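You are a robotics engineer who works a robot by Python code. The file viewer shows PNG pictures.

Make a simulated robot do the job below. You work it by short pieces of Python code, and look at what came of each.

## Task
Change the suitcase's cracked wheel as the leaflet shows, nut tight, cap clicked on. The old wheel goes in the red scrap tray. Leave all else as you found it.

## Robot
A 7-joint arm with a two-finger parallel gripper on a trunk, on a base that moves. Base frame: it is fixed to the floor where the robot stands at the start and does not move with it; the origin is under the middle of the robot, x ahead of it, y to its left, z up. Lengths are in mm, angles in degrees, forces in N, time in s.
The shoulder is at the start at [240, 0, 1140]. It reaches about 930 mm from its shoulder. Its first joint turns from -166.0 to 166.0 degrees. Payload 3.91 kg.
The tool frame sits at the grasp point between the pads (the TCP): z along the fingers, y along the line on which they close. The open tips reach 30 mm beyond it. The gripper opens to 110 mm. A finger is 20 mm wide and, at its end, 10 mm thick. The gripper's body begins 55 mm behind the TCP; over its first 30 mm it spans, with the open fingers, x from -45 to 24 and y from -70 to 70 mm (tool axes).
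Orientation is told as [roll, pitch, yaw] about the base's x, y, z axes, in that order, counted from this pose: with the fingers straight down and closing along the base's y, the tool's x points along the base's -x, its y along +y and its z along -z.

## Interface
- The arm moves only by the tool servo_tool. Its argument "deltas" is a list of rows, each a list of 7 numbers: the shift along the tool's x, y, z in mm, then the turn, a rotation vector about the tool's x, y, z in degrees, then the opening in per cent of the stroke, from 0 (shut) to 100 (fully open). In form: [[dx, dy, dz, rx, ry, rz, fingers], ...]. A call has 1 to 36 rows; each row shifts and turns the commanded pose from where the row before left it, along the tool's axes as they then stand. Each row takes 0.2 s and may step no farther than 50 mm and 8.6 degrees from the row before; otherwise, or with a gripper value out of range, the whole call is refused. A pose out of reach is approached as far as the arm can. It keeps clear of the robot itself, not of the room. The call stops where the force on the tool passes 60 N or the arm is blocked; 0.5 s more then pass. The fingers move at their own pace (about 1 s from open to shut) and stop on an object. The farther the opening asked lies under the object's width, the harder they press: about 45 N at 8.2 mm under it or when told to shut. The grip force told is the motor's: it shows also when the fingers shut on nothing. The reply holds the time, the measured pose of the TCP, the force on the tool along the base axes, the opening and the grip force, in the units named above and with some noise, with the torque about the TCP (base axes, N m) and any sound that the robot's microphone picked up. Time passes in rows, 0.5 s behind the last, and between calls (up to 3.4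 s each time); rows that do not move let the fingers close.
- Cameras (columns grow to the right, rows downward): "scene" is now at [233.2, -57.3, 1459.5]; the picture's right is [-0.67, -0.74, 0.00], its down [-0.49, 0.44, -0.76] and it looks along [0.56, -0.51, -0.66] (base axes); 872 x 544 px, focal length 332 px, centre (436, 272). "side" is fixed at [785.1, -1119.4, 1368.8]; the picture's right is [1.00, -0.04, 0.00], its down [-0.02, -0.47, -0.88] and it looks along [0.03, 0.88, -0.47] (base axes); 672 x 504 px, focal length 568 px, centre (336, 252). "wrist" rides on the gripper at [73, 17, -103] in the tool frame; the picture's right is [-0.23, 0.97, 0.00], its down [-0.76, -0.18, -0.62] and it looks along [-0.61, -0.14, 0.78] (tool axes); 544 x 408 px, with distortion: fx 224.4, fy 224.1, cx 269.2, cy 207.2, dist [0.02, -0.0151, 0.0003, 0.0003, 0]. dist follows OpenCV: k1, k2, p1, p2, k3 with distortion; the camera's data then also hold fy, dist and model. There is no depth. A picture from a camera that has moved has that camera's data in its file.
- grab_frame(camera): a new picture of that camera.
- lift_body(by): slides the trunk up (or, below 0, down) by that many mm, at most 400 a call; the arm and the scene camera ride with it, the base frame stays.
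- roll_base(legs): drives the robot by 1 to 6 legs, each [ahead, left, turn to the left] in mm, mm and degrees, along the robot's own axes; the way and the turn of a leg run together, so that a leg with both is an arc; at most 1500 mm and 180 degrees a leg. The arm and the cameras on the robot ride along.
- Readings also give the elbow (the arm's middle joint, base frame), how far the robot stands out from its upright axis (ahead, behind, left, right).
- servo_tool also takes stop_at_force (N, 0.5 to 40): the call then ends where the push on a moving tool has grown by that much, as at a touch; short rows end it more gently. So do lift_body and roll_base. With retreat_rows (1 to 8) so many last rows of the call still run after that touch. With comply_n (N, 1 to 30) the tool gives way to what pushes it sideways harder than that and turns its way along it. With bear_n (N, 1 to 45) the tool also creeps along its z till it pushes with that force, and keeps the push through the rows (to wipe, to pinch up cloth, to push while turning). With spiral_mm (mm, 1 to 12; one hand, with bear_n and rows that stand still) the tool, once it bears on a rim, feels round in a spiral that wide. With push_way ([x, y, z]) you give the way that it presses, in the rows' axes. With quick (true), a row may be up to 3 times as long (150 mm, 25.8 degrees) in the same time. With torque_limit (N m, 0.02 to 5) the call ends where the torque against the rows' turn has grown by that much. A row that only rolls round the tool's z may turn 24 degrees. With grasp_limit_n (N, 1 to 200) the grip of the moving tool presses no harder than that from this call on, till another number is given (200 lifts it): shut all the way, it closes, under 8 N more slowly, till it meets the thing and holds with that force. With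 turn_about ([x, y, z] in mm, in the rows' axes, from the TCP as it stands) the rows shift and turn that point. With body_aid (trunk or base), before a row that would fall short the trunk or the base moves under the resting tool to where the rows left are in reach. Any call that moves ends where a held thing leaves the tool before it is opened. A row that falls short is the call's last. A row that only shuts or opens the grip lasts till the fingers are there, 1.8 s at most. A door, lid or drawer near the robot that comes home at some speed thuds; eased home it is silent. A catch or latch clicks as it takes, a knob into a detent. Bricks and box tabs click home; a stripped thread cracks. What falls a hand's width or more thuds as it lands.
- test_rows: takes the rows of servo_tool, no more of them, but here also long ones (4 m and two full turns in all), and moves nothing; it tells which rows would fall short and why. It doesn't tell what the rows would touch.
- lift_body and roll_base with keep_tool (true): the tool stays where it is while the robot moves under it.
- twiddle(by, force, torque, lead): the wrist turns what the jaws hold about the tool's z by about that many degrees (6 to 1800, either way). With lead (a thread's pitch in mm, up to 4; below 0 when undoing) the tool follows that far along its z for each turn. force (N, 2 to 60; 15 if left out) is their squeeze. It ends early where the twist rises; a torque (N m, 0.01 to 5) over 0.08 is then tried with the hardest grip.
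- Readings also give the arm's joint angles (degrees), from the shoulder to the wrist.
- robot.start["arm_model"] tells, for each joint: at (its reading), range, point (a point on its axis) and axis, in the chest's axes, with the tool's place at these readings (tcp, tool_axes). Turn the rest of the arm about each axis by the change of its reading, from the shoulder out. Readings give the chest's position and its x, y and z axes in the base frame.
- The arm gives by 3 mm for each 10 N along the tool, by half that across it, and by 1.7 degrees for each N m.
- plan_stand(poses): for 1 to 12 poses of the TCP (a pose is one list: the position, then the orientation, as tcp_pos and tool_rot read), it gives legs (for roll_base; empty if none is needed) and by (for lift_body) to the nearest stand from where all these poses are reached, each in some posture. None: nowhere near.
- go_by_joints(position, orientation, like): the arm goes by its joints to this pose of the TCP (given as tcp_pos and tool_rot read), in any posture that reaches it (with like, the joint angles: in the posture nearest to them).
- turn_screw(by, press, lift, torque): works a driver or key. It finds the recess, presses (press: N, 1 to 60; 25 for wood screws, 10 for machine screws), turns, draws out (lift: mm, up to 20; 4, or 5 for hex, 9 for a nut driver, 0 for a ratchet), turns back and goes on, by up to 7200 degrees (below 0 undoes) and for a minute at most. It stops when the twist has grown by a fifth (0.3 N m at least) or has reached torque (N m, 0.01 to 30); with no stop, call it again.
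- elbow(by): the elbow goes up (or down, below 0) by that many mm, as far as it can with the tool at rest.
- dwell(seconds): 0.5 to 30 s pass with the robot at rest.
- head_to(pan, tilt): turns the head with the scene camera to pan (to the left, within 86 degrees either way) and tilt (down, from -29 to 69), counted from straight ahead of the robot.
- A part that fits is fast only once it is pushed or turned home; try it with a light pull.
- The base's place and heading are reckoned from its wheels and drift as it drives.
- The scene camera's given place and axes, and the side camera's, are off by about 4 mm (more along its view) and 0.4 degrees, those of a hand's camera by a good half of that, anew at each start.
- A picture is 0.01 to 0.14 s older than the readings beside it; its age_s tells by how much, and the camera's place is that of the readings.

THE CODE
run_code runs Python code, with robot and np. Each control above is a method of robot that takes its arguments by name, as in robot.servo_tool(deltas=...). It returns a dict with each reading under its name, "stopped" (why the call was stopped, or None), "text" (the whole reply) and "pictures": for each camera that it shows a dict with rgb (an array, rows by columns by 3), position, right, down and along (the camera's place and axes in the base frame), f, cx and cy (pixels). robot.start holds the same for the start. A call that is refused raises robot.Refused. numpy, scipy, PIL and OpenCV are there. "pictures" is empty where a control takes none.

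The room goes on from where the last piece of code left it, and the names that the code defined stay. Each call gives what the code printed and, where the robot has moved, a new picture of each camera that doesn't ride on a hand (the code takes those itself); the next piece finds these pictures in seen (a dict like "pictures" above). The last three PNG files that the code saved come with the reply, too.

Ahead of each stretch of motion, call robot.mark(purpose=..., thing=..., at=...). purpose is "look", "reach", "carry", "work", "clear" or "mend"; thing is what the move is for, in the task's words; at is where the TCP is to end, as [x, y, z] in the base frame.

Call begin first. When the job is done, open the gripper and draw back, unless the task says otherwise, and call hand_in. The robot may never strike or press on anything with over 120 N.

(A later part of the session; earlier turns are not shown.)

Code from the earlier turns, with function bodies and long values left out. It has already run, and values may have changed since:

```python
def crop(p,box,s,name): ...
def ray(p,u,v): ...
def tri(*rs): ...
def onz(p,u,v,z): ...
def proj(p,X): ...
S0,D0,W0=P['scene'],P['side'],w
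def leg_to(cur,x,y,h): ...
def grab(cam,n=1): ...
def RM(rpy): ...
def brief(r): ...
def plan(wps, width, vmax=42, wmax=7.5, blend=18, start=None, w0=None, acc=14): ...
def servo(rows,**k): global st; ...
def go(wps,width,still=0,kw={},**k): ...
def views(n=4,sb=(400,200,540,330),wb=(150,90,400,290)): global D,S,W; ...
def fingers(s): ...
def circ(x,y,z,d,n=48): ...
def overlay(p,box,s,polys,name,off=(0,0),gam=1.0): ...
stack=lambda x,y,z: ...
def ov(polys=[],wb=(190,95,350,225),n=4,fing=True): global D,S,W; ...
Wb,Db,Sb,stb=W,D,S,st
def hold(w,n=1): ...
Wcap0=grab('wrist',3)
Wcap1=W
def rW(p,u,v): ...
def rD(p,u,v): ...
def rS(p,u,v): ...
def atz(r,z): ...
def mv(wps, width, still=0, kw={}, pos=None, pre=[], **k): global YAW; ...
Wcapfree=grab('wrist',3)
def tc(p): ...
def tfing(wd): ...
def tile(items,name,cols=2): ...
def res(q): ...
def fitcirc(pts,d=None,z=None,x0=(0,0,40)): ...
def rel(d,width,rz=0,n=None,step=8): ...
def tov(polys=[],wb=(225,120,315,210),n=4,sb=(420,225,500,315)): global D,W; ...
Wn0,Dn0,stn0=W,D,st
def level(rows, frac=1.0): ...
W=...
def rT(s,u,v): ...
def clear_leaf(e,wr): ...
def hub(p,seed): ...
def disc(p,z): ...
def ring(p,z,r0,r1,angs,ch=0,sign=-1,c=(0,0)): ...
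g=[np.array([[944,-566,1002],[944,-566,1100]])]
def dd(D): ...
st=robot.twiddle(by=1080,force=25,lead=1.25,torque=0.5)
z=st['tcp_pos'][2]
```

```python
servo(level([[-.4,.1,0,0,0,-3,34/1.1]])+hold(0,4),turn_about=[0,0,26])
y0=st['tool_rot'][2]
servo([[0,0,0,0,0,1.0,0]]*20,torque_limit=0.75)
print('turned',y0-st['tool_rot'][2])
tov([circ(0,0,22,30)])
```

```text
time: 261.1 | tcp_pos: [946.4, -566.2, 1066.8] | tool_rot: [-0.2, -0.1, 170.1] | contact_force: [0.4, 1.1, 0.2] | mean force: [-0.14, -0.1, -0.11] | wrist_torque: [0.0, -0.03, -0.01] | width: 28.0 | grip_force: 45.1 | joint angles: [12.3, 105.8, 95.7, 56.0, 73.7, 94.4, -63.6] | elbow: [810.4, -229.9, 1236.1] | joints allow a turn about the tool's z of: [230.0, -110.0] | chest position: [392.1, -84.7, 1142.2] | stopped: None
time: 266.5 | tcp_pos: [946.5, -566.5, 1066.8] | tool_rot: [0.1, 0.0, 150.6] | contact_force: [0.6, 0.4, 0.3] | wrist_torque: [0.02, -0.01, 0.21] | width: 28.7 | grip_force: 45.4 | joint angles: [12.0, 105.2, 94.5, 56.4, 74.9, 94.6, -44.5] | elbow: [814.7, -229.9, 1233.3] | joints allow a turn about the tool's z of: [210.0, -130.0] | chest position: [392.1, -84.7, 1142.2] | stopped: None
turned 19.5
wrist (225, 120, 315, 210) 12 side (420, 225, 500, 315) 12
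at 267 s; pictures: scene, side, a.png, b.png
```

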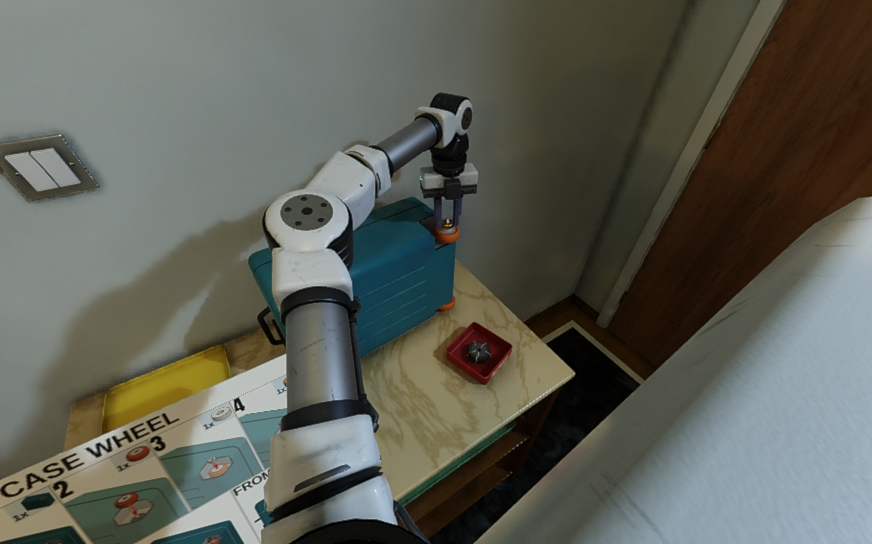

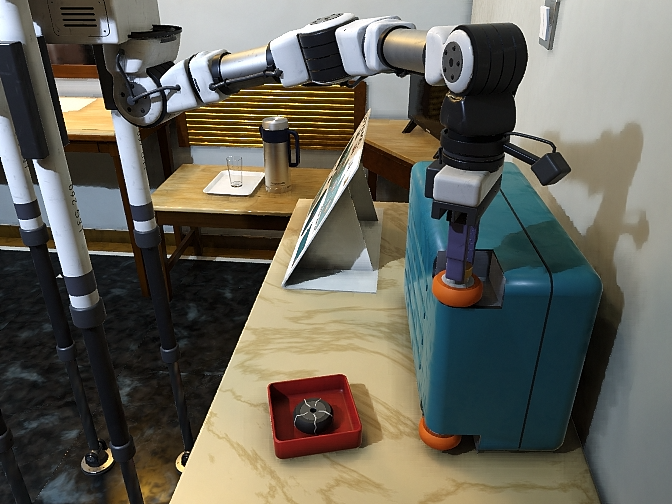

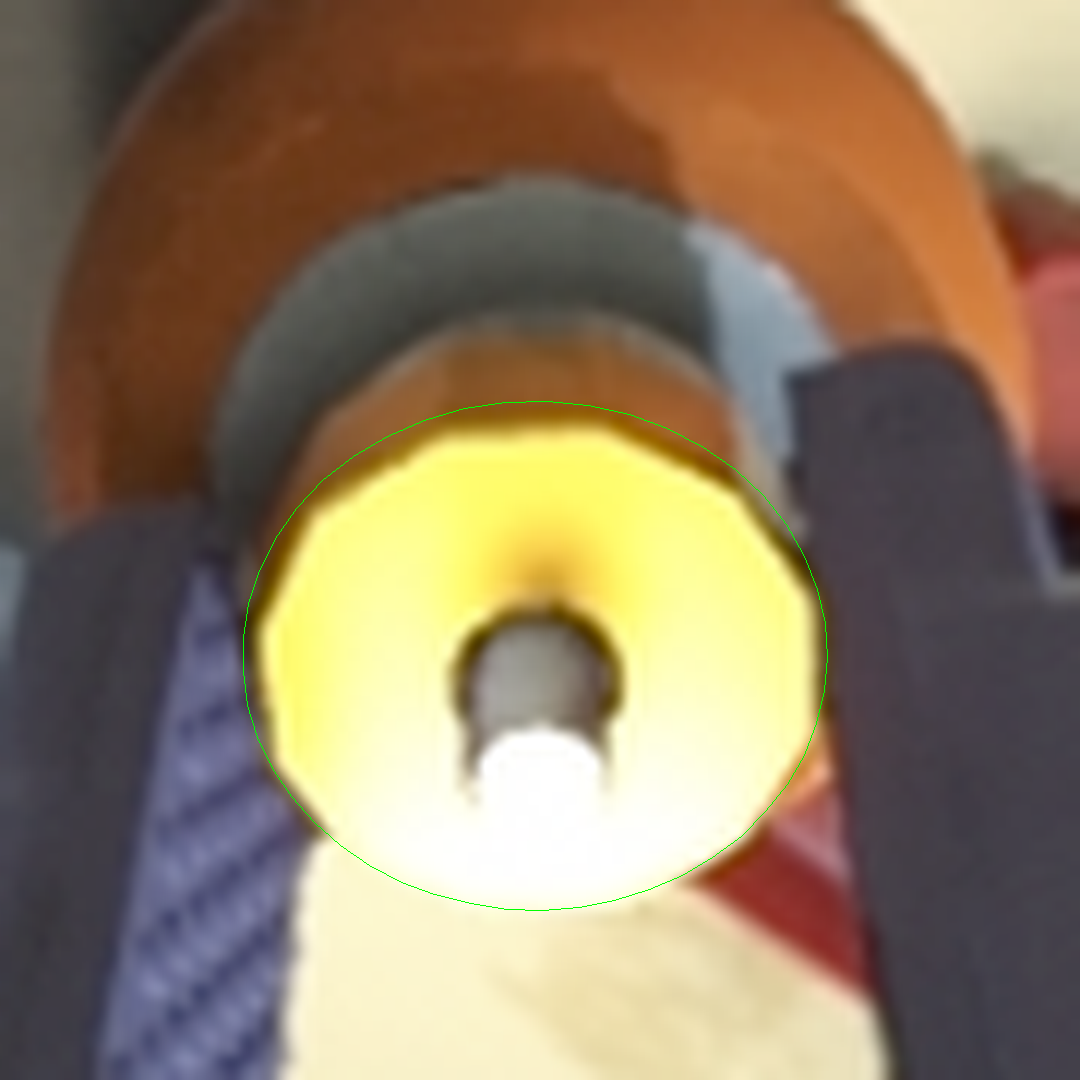

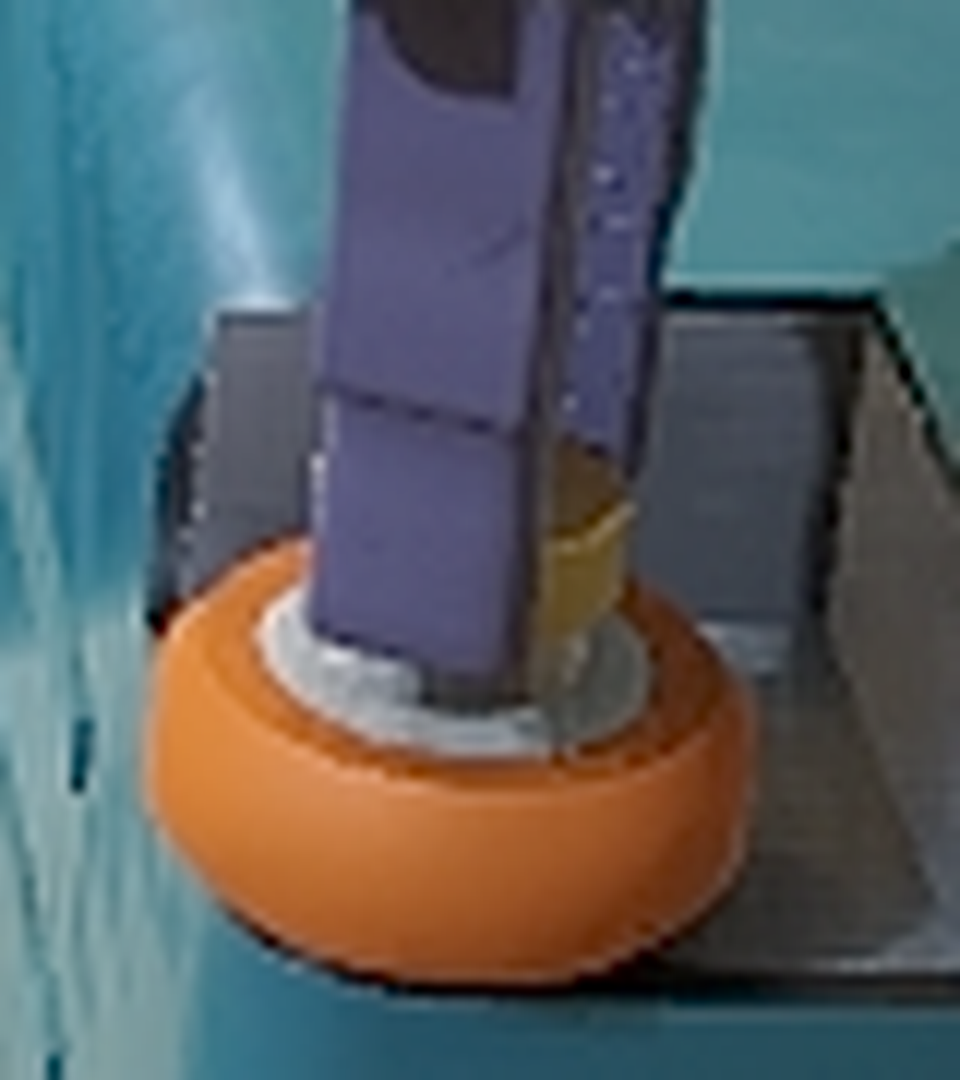

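```python
x,y,z=st['tcp_pos']
robot.mark(purpose='clear',thing='nut',at=[x,y,z])
servo(hold(42,2)); YAW=st['tool_rot'][2]
robot.mark(purpose='reach',thing='cap',at=[1011.7,-337.5,1072])
mv([[x,y,1106],[1011.7,-337.5,1106,74],[1011.7,-337.5,1080]],40,blend=8,acc=10)
z=st['tcp_pos'][2];zt=20.5+z-1071.7
tov([circ(0,0,zt,22),circ(0,0,zt+12.5,22)],sb=(430,150,510,220))
tile([(tc(Wcapfree),(235,130,305,205),8,[circ(0,0,20.5,22),circ(0,0,33,22)]),(tc(W),(235,130,305,205),8,[circ(0,0,zt,22),circ(0,0,zt+12.5,22)])],'a.png',2)
tile([(Dn0,(430,245,490,305),10,[]),(D,(430,245,490,305),10,[])],'c.png',2)
import os; os.remove('/tmp/t.png')
overlay(dd(D),(430,150,510,220),12,fingers(st),'b.png',gam=.7)
```

```text
time: 267.5 | tcp_pos: [946.5, -566.5, 1066.8] | tool_rot: [0.1, 0.1, 150.1] | contact_force: [-0.1, 0.6, -0.4] | mean force: [0.17, -0.08, -0.03] | wrist_torque: [0.03, -0.01, 0.02] | width: 42.5 | grip_force: 0.0 | joint angles: [12.0, 105.2, 94.5, 56.4, 74.9, 94.6, -44.0] | elbow: [816.1, -233.0, 1234.3] | joints allow a turn about the tool's z of: [210.0, -130.0] | chest position: [392.1, -84.7, 1142.2] | stopped: None
time: 271.0 | tcp_pos: [1010.4, -338.1, 1081.6] | tool_rot: [-0.2, 0.0, 74.0] | contact_force: [-0.5, 0.4, 0.1] | wrist_torque: [0.01, 0.03, -0.03] | width: 40.2 | grip_force: 0.0 | joint angles: [-22.3, 103.6, 83.9, 81.7, 77.4, 97.8, 39.7] | elbow: [834.6, -24.8, 1231.2] | joints allow a turn about the tool's z of: [130.0, -220.0] | chest position: [392.1, -84.7, 1142.3] | stopped: None
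wrist (225, 120, 315, 210) 12 side (430, 150, 510, 220) 12
at 271 s; pictures: scene, side, a.png, c.png, b.png
```

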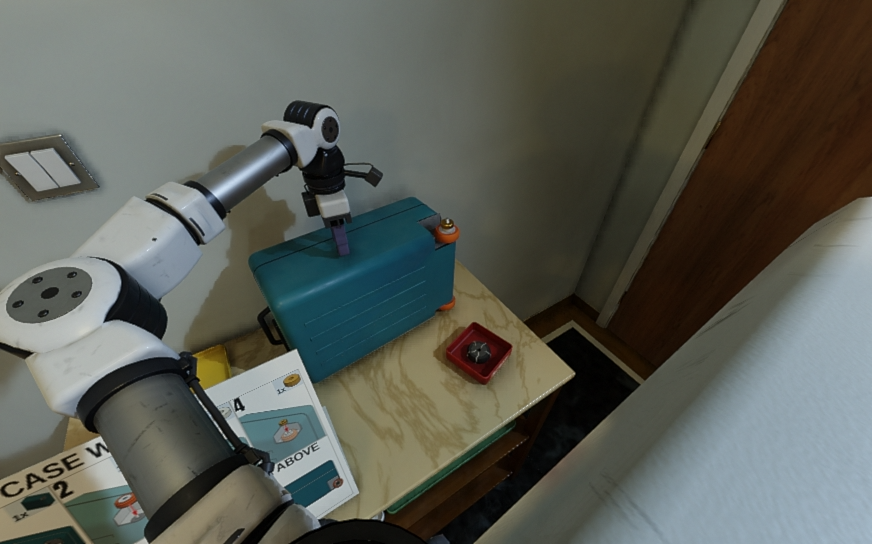

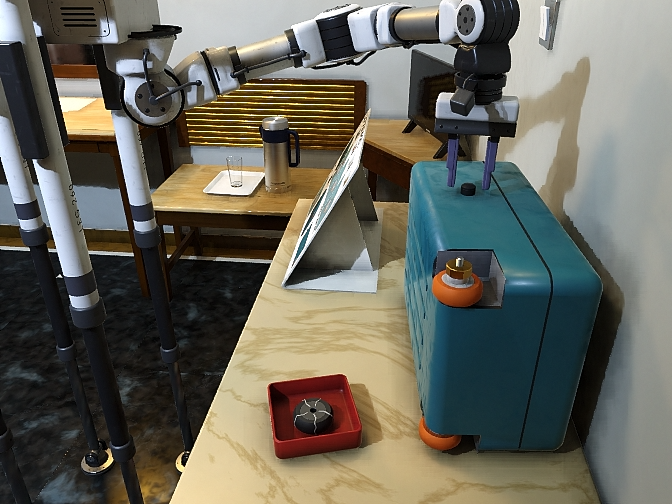

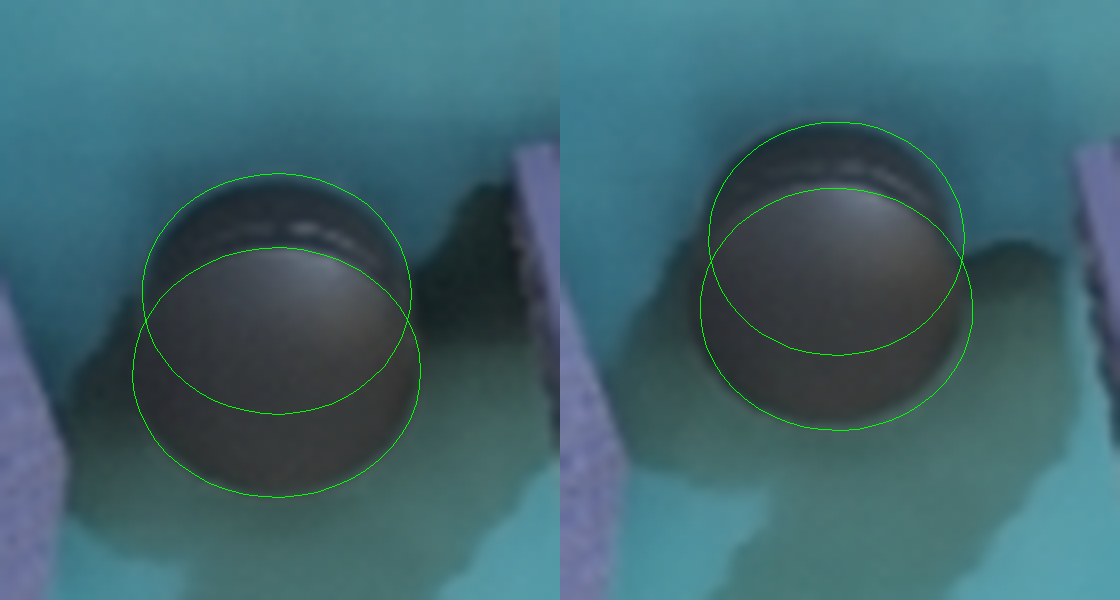

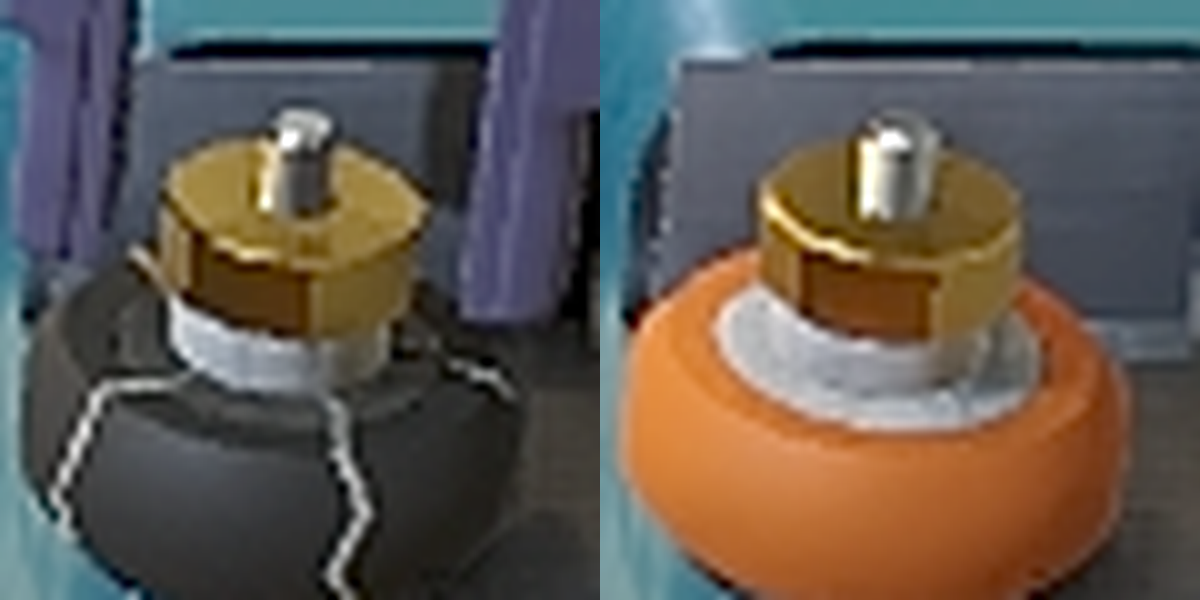

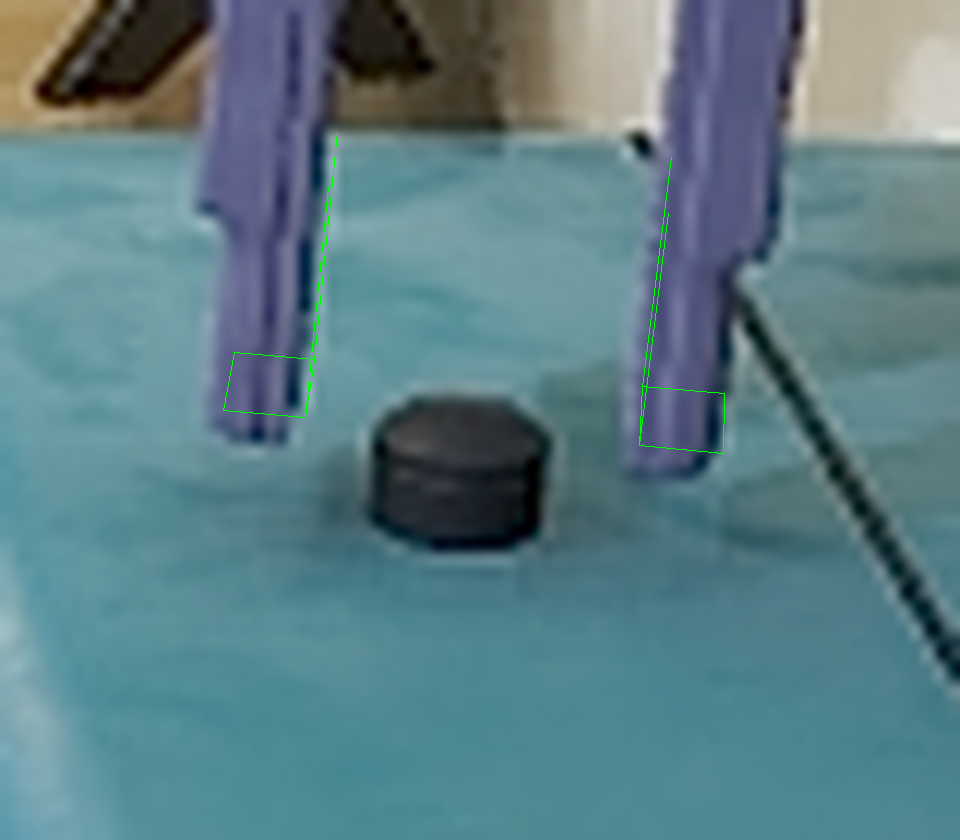

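```python
servo(rel([.5,-.55,9.3],30,n=2)+hold(0,4),grasp_limit_n=45)
Wcg=grab('wrist',3)
if 18<st['width']<23:
    robot.mark(purpose='carry',thing='cap',at=[946,-566.3,1079])
    x,y,z=st['tcp_pos']
    mv([[x,y,1106],[946,-566.3,1112],[946,-566.3,1093]],0,blend=7,acc=10)
z=st['tcp_pos'][2]
tov([],wb=(215,95,325,205))
pl=lambda z:[circ(0,0,20.5,22),circ(0,0,33,22),circ(0,0,z-1045.3,29.5)]
tile([(tc(Wcap1),(230,110,310,205),7,pl(1090.3)),(tc(W),(230,110,310,205),7,pl(z))],'a.png',2);os.remove('/tmp/t.png')
print('hub',ring(W,z-1027.7,14,23,np.arange(-60,90,6),ch=[-1,0,1]))
overlay(dd(D),(430,230,490,295),14,g,'b.png',gam=.7)
```

```text
time: 272.9 | tcp_pos: [1012.1, -338.4, 1071.3] | tool_rot: [-0.3, 0.0, 74.0] | contact_force: [0.5, 0.2, -0.2] | mean force: [-0.07, -0.25, -0.02] | wrist_torque: [0.03, 0.0, 0.0] | width: 20.7 | grip_force: 45.2 | joint angles: [-22.4, 102.9, 84.5, 82.2, 78.0, 97.0, 39.5] | elbow: [836.7, -28.1, 1226.0] | joints allow a turn about the tool's z of: [130.0, -220.0] | chest position: [392.1, -84.7, 1142.2] | stopped: None
time: 275.6 | tcp_pos: [947.6, -567.4, 1092.2] | tool_rot: [-0.3, 0.0, 74.0] | contact_force: [-0.2, 0.2, 0.1] | wrist_torque: [-0.03, -0.02, -0.01] | width: 20.7 | grip_force: 44.1 | joint angles: [13.0, 104.7, 89.3, 53.9, 78.6, 99.1, 32.7] | elbow: [810.9, -238.2, 1233.8] | joints allow a turn about the tool's z of: [140.0, -210.0] | chest position: [392.1, -84.6, 1142.3] | stopped: None
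wrist (215, 95, 325, 205) 10 side (420, 225, 500, 315) 12
hub (array([ 1.75,  0.96, 37.04]), np.float64(0.05))
at 276 s; pictures: scene, side, a.png, b.png
```

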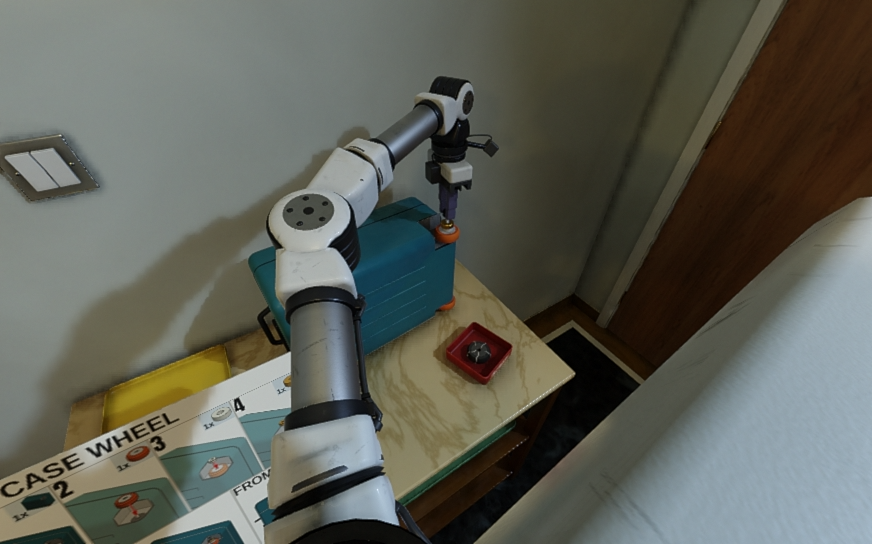

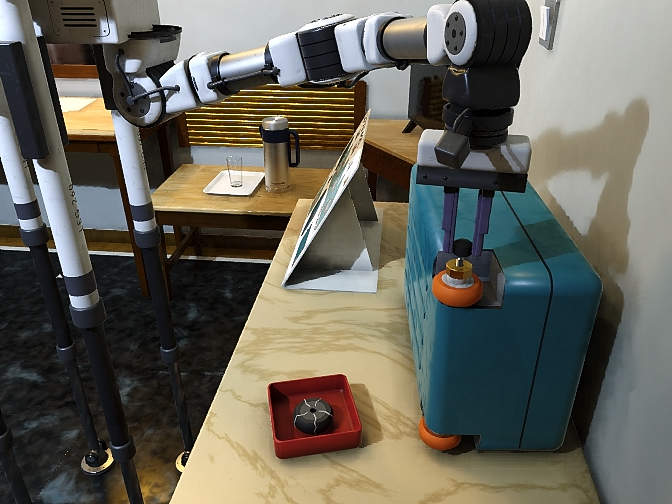

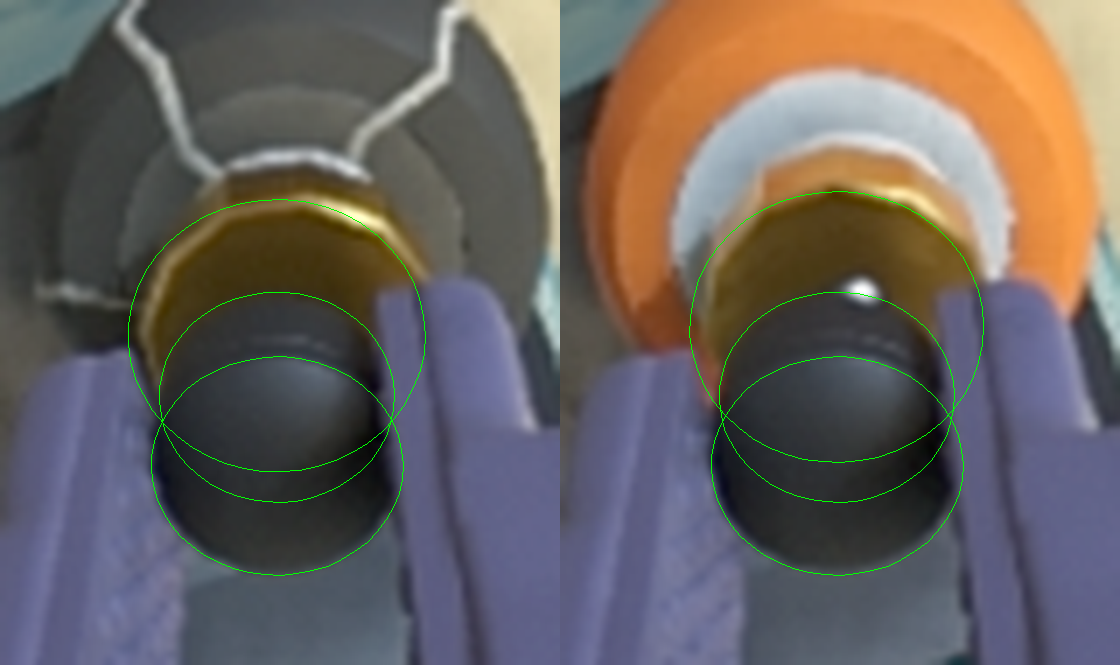

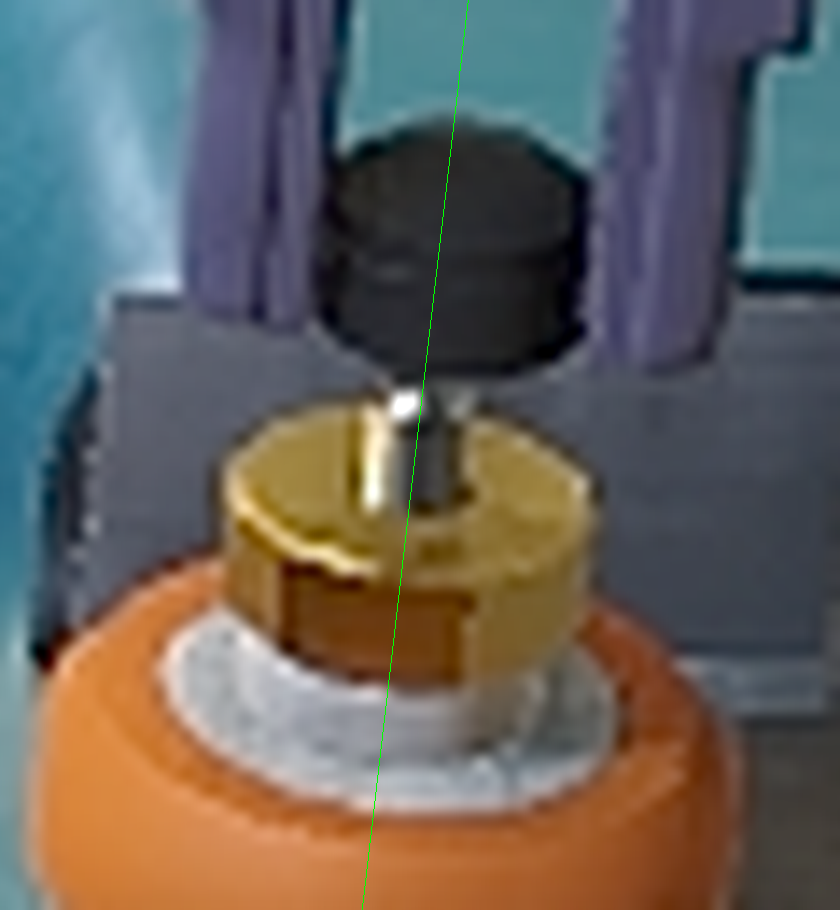

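```python
servo([[.55,1.15,.8,0,0,0,0]]+[[0,0,1.4,0,0,0,0]]*11,stop_at_force=4)
z=st['tcp_pos'][2]
tov([],wb=(215,95,325,205))
tile([(tc(Wcap0),(230,110,310,205),7,pl(1078.3)),(tc(W),(230,110,310,205),7,pl(1078.3))],'a.png',2)
tile([(Db,(430,235,490,295),10,[]),(D,(430,235,490,295),10,[])],'b.png',2);os.remove('/tmp/t.png')
```

```text
time: 277.7 | tcp_pos: [946.1, -565.9, 1086.0] | tool_rot: [-0.3, 0.0, 74.0] | contact_force: [1.7, 1.9, 0.3] | wrist_torque: [0.02, -0.03, 0.0] | width: 20.7 | grip_force: 44.4 | joint angles: [12.6, 104.3, 89.4, 55.2, 78.7, 98.6, 32.0] | elbow: [811.9, -235.5, 1232.9] | joints allow a turn about the tool's z of: [140.0, -210.0] | chest position: [392.2, -84.6, 1142.2] | stopped in row 8: the force on the tool changed by as much as was asked; the commanded pose now lies on the row's line, as far along as the tool got | stopped: stopped in row 8: the force on the tool changed by as much as was asked; the commanded pose now lies on the row's line, as far along as the tool got
wrist (215, 95, 325, 205) 10 side (420, 225, 500, 315) 12
at 278 s; pictures: scene, side, a.png, b.png
```

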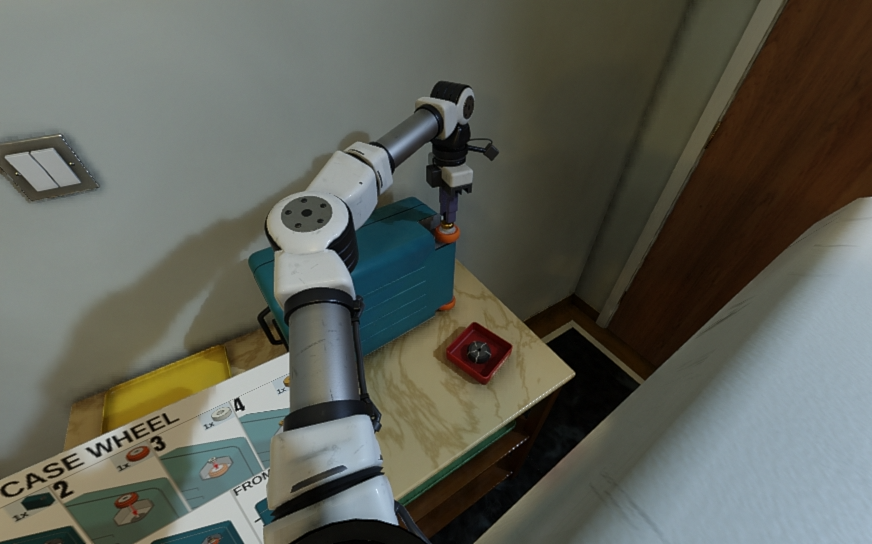

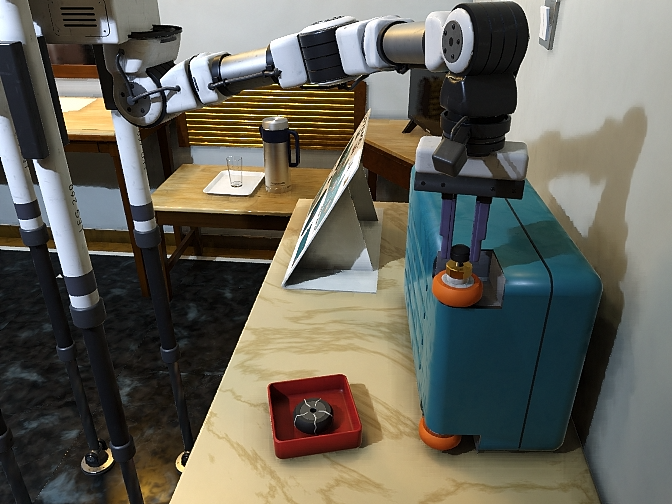

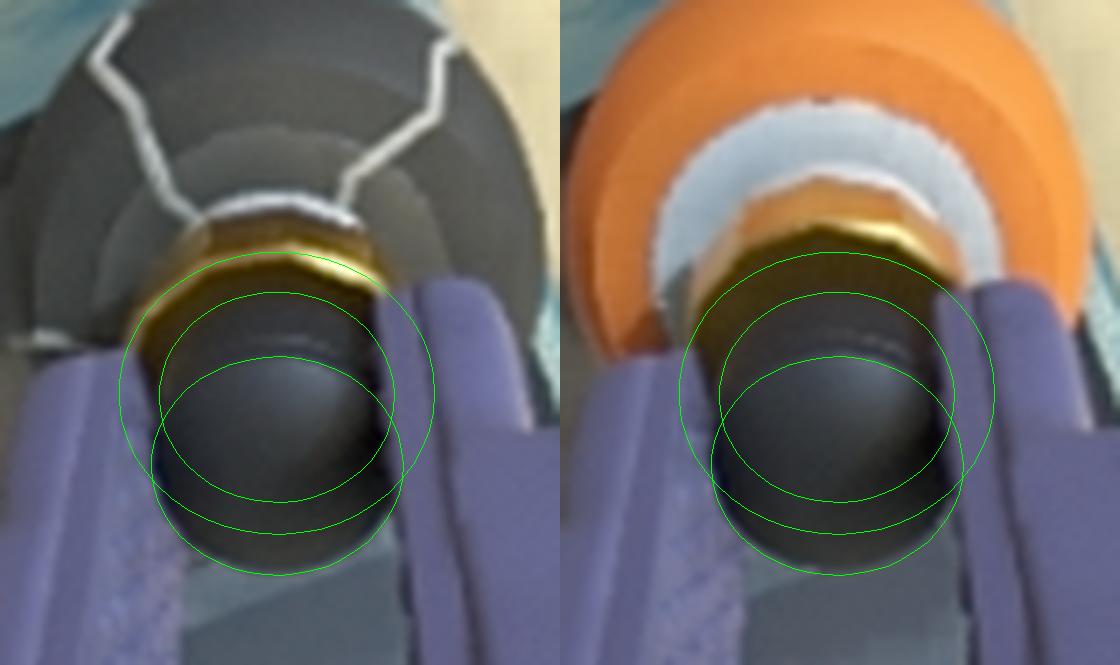

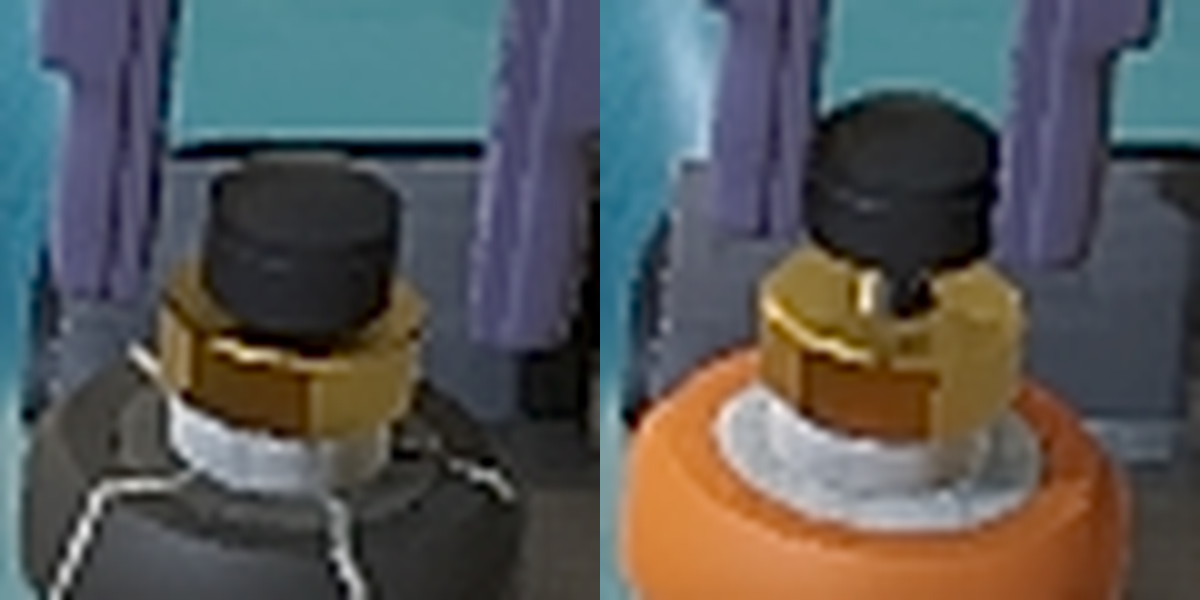

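```python
robot.mark(purpose='work',thing='cap',at=[946.5,-565.5,1078])
servo([[-.45,-.45,.6,0,0,0,0]]+[[0,0,1.2,0,0,0,0]]*13,stop_at_force=22)
tov([],wb=(215,95,325,205))
tile([(tc(Wcap0),(230,110,310,205),7,pl(1078.3)),(tc(W),(230,110,310,205),7,pl(1078.3))],'a.png',2)
tile([(Db,(430,235,490,295),10,[]),(D,(430,235,490,295),10,[])],'b.png',2);os.remove('/tmp/t.png')
```

```text
time: 280.6 | tcp_pos: [946.7, -565.0, 1077.9] | tool_rot: [-0.5, 0.1, 74.1] | contact_force: [3.8, -0.2, 14.7] | wrist_torque: [0.07, -0.01, -0.02] | width: 20.7 | grip_force: 45.2 | joint angles: [12.1, 103.6, 89.7, 56.0, 79.1, 97.6, 31.7] | elbow: [815.9, -236.1, 1226.6] | joints allow a turn about the tool's z of: [140.0, -210.0] | chest position: [391.6, -83.7, 1142.1] | heard: snap | stopped: None
wrist (215, 95, 325, 205) 10 side (420, 225, 500, 315) 12
at 281 s; pictures: scene, side, a.png, b.png
```

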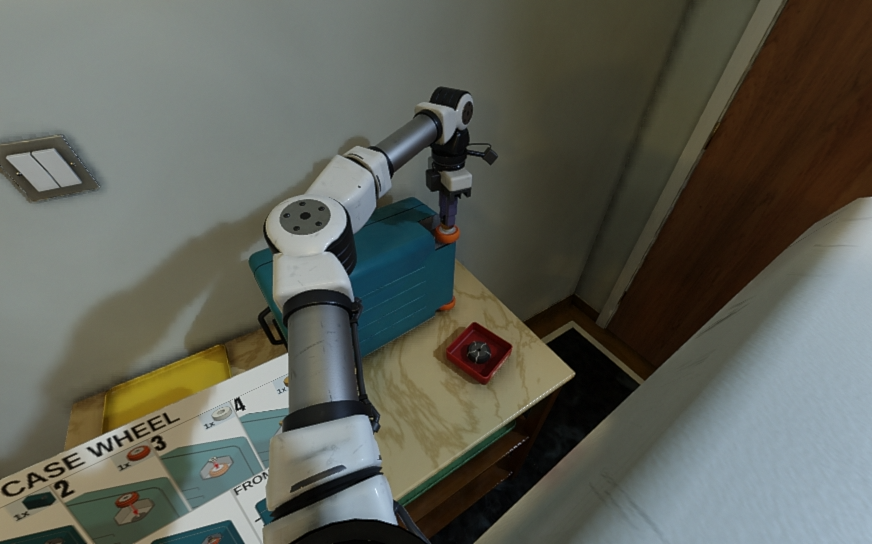

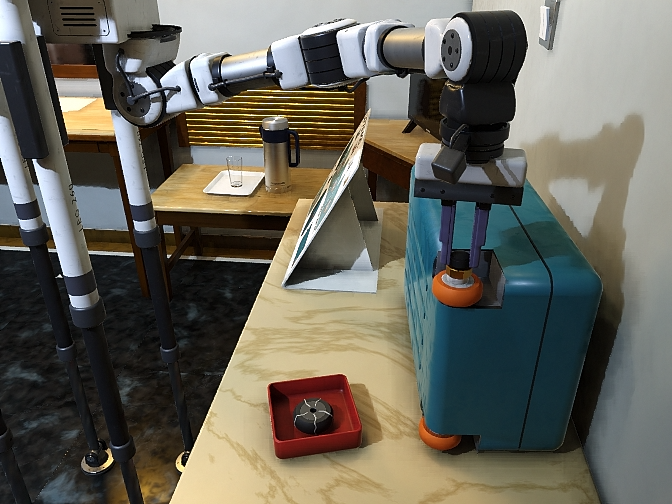

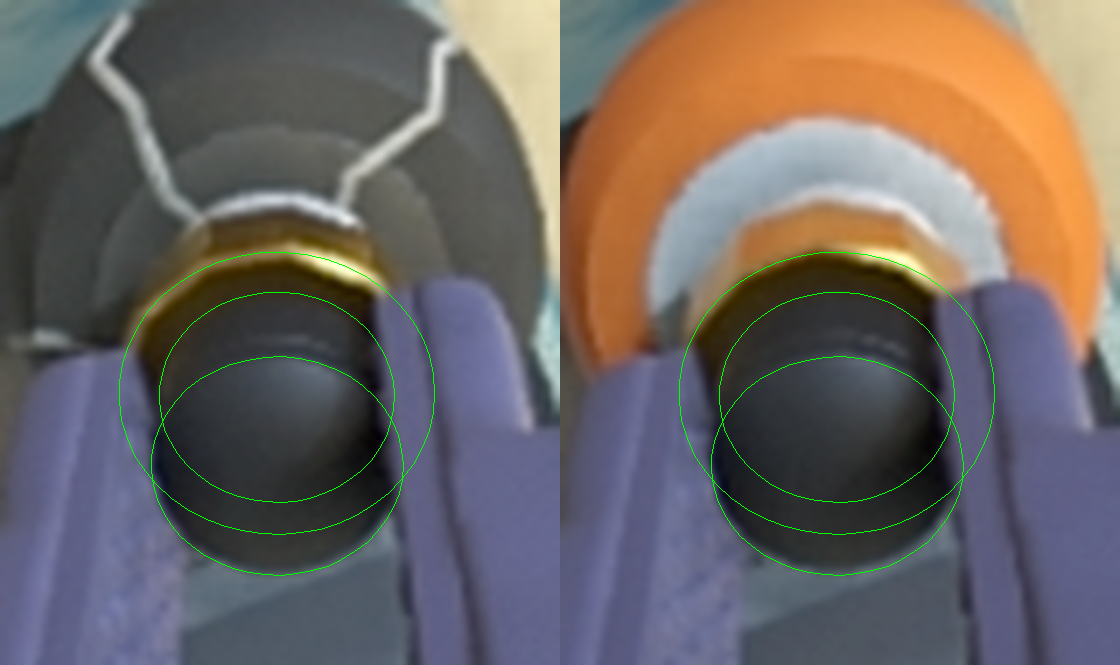

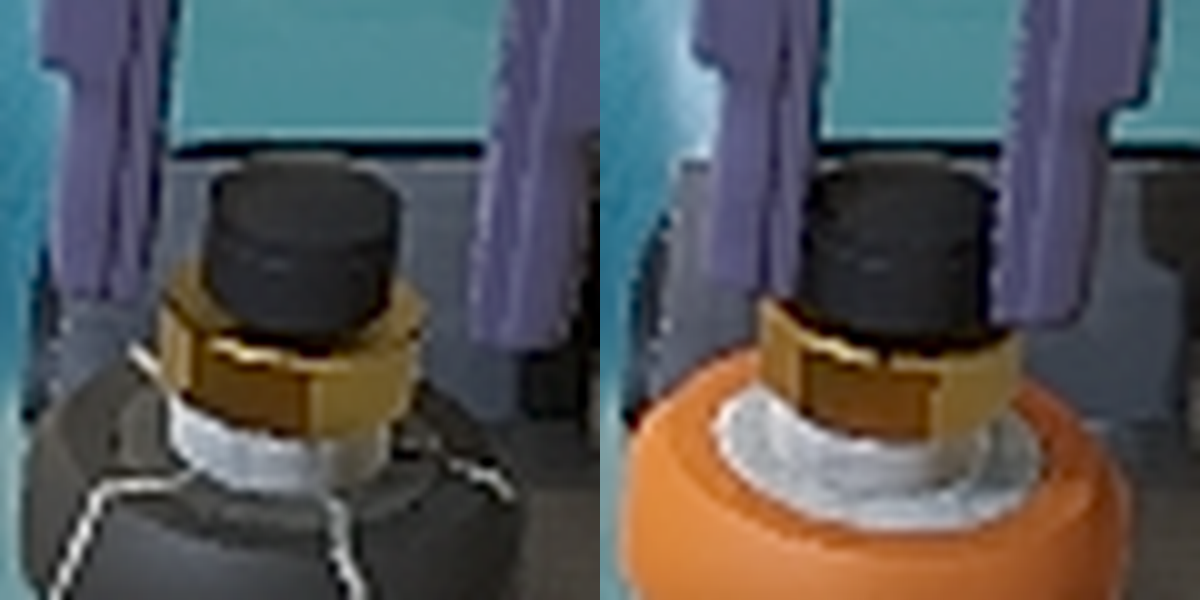

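```python
servo([[0,-.1,-2.4,0,0,0,0]]*3+hold(0,2))
fz=st['mean force'][2]
d=float(np.clip((fz+2.2)*.45,0,2.5))
if d>.2: servo([[0,0,-d/2,0,0,0,0]]*2+hold(0,3))
D=grab('side',4)
tile([(Db,(430,235,490,295),10,[]),(D,(430,235,490,295),10,[])],'b.png',2);os.remove('/tmp/t.png')
```

```text
time: 281.7 | tcp_pos: [946.8, -565.1, 1077.9] | tool_rot: [-0.2, -0.1, 74.1] | contact_force: [1.8, 0.2, 4.4] | mean force: [1.54, 1.38, 3.88] | wrist_torque: [0.0, 0.02, -0.03] | width: 20.7 | grip_force: 45.1 | joint angles: [12.2, 103.7, 89.7, 55.9, 79.0, 97.8, 31.7] | elbow: [814.6, -232.3, 1229.9] | joints allow a turn about the tool's z of: [140.0, -210.0] | chest position: [392.1, -84.1, 1141.8] | stopped: None
time: 282.8 | tcp_pos: [946.8, -565.2, 1077.9] | tool_rot: [-0.1, -0.2, 74.1] | contact_force: [0.7, 2.1, -1.3] | mean force: [1.15, 2.26, -1.72] | wrist_torque: [0.06, -0.05, -0.01] | width: 20.7 | grip_force: 45.0 | joint angles: [12.2, 103.7, 89.7, 55.9, 79.0, 97.9, 31.7] | elbow: [814.6, -232.3, 1229.9] | joints allow a turn about the tool's z of: [140.0, -210.0] | chest position: [394.1, -83.9, 1140.4] | stopped: None
at 283 s; pictures: scene, side, b.png
```

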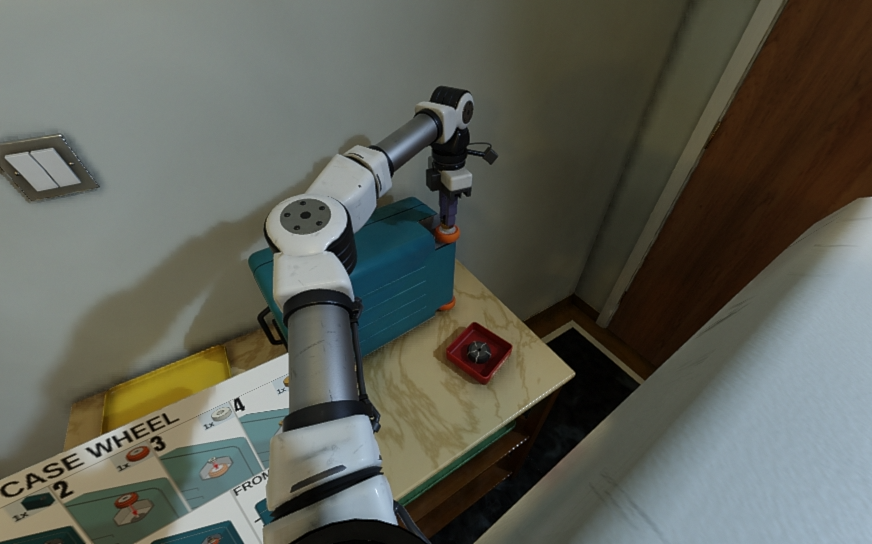

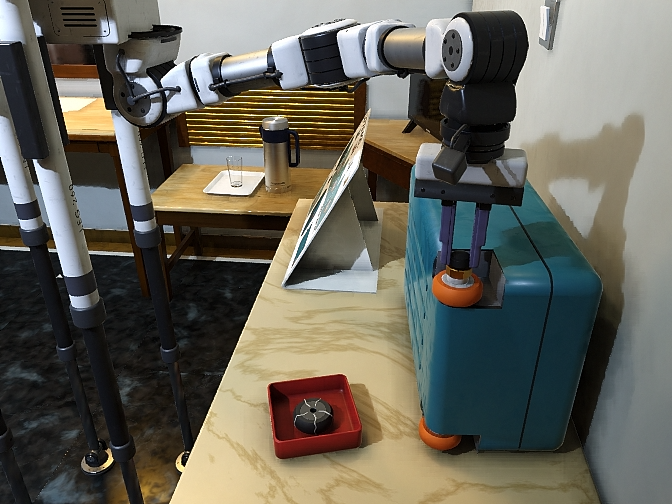

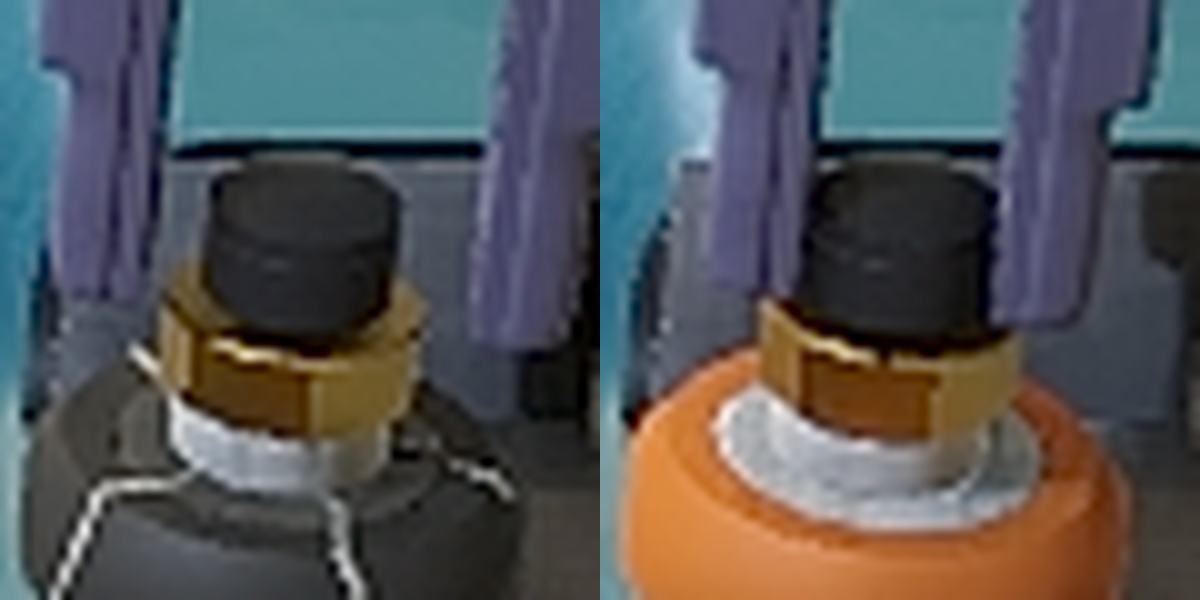

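```python
x,y,z=st['tcp_pos']
robot.mark(purpose='clear',thing='cap',at=[820,-440,1190])
servo(hold(50,2),grasp_limit_n=200)
mv([[x,y,1140],[820,-440,1190]],110,blend=12,acc=10)
D=grab('side',4)
tile([(D0,(420,235,510,315),7,[]),(D,(420,235,510,315),7,[])],'a.png',2)
tile([(D0,(250,90,620,480),1.7,[]),(D,(250,90,620,480),1.7,[])],'b.png',2);os.remove('/tmp/t.png')
```

```text
time: 283.8 | tcp_pos: [945.5, -566.3, 1079.8] | tool_rot: [-0.1, -0.1, 74.1] | contact_force: [0.0, 0.9, 0.6] | mean force: [0.65, 0.89, -0.52] | wrist_torque: [0.0, -0.01, 0.0] | width: 49.5 | grip_force: 0.1 | joint angles: [12.3, 103.8, 89.7, 55.7, 78.9, 98.0, 31.7] | elbow: [812.9, -234.5, 1227.1] | joints allow a turn about the tool's z of: [140.0, -210.0] | chest position: [393.9, -84.0, 1140.5] | stopped: None
time: 286.3 | tcp_pos: [819.6, -439.7, 1188.6] | tool_rot: [-0.2, -0.1, 74.1] | contact_force: [0.3, -0.1, 0.1] | wrist_torque: [0.05, -0.01, 0.01] | width: 109.8 | grip_force: 0.1 | joint angles: [-11.7, 114.1, 73.4, 94.8, 64.1, 103.1, 10.9] | elbow: [817.4, -91.6, 1299.7] | joints allow a turn about the tool's z of: [160.0, -180.0] | chest position: [393.9, -84.0, 1140.4] | stopped: None
at 286 s; pictures: scene, side, a.png, b.png
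```

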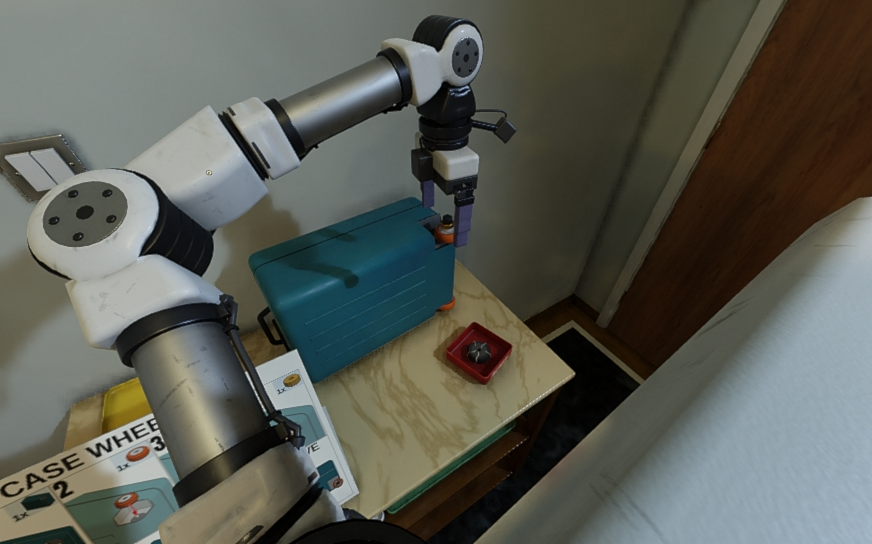

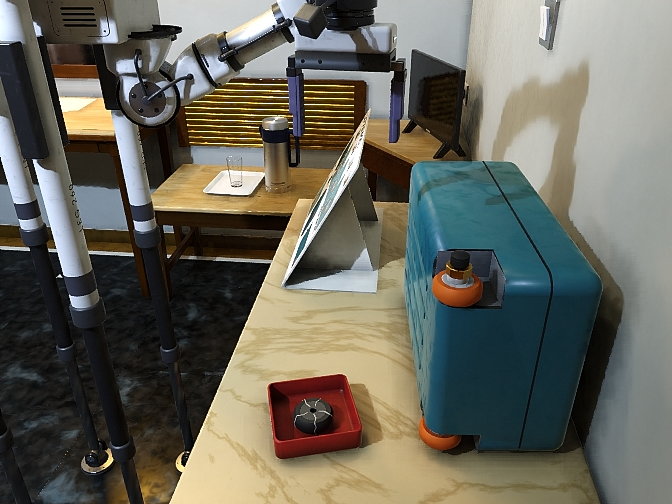

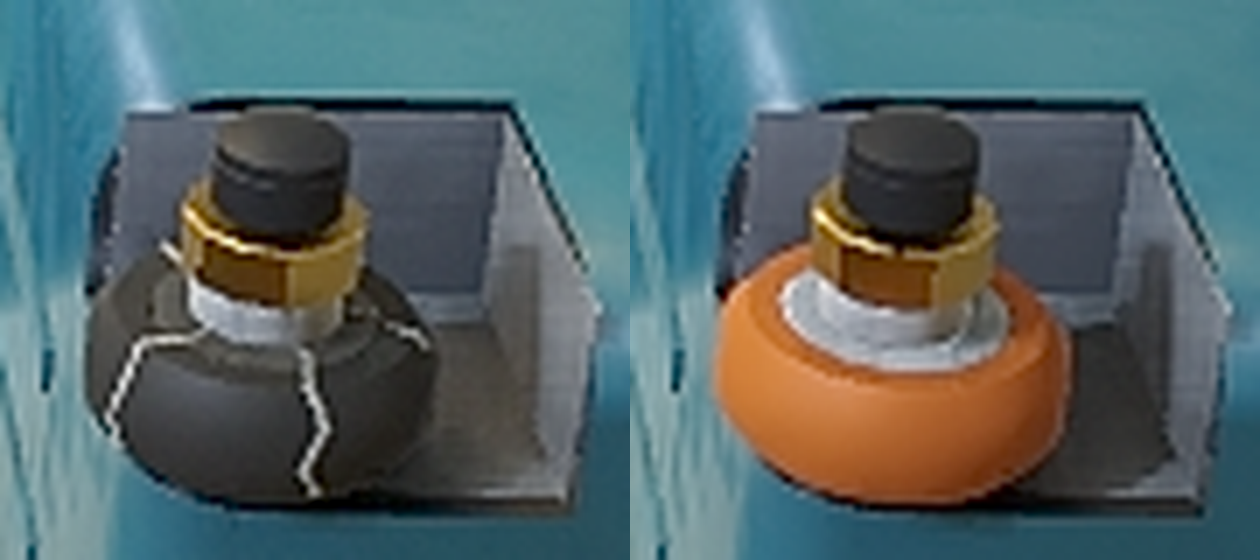

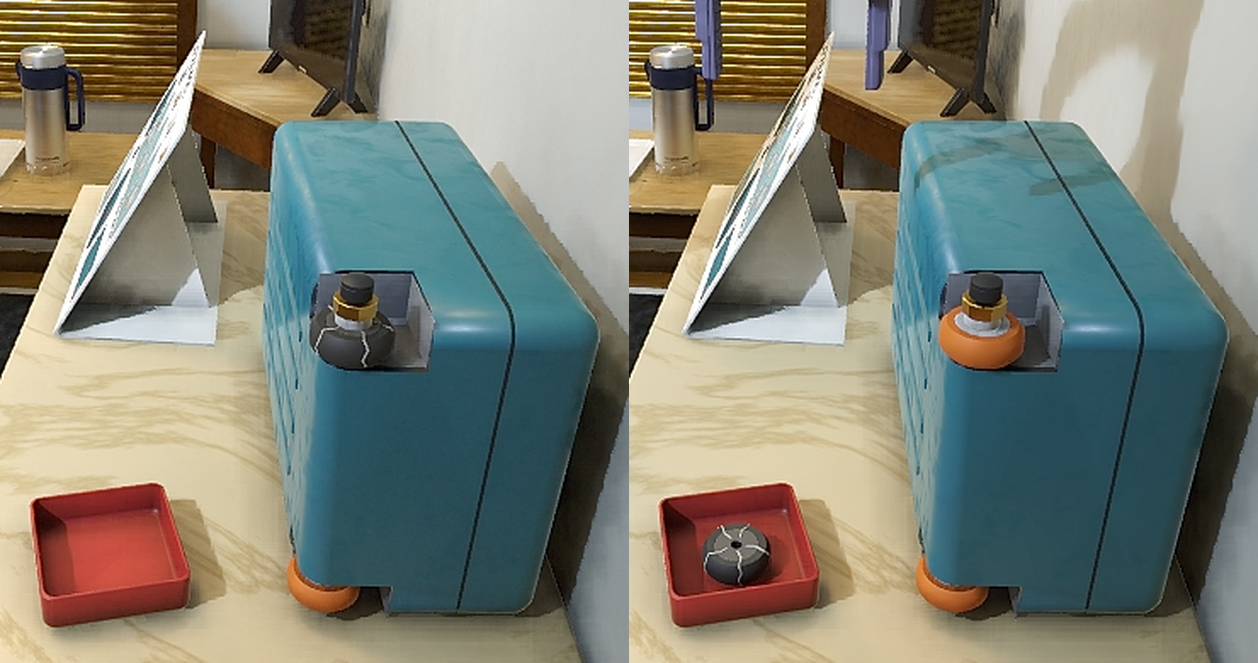

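Request:
hand_in()

```text
Handed in.
```

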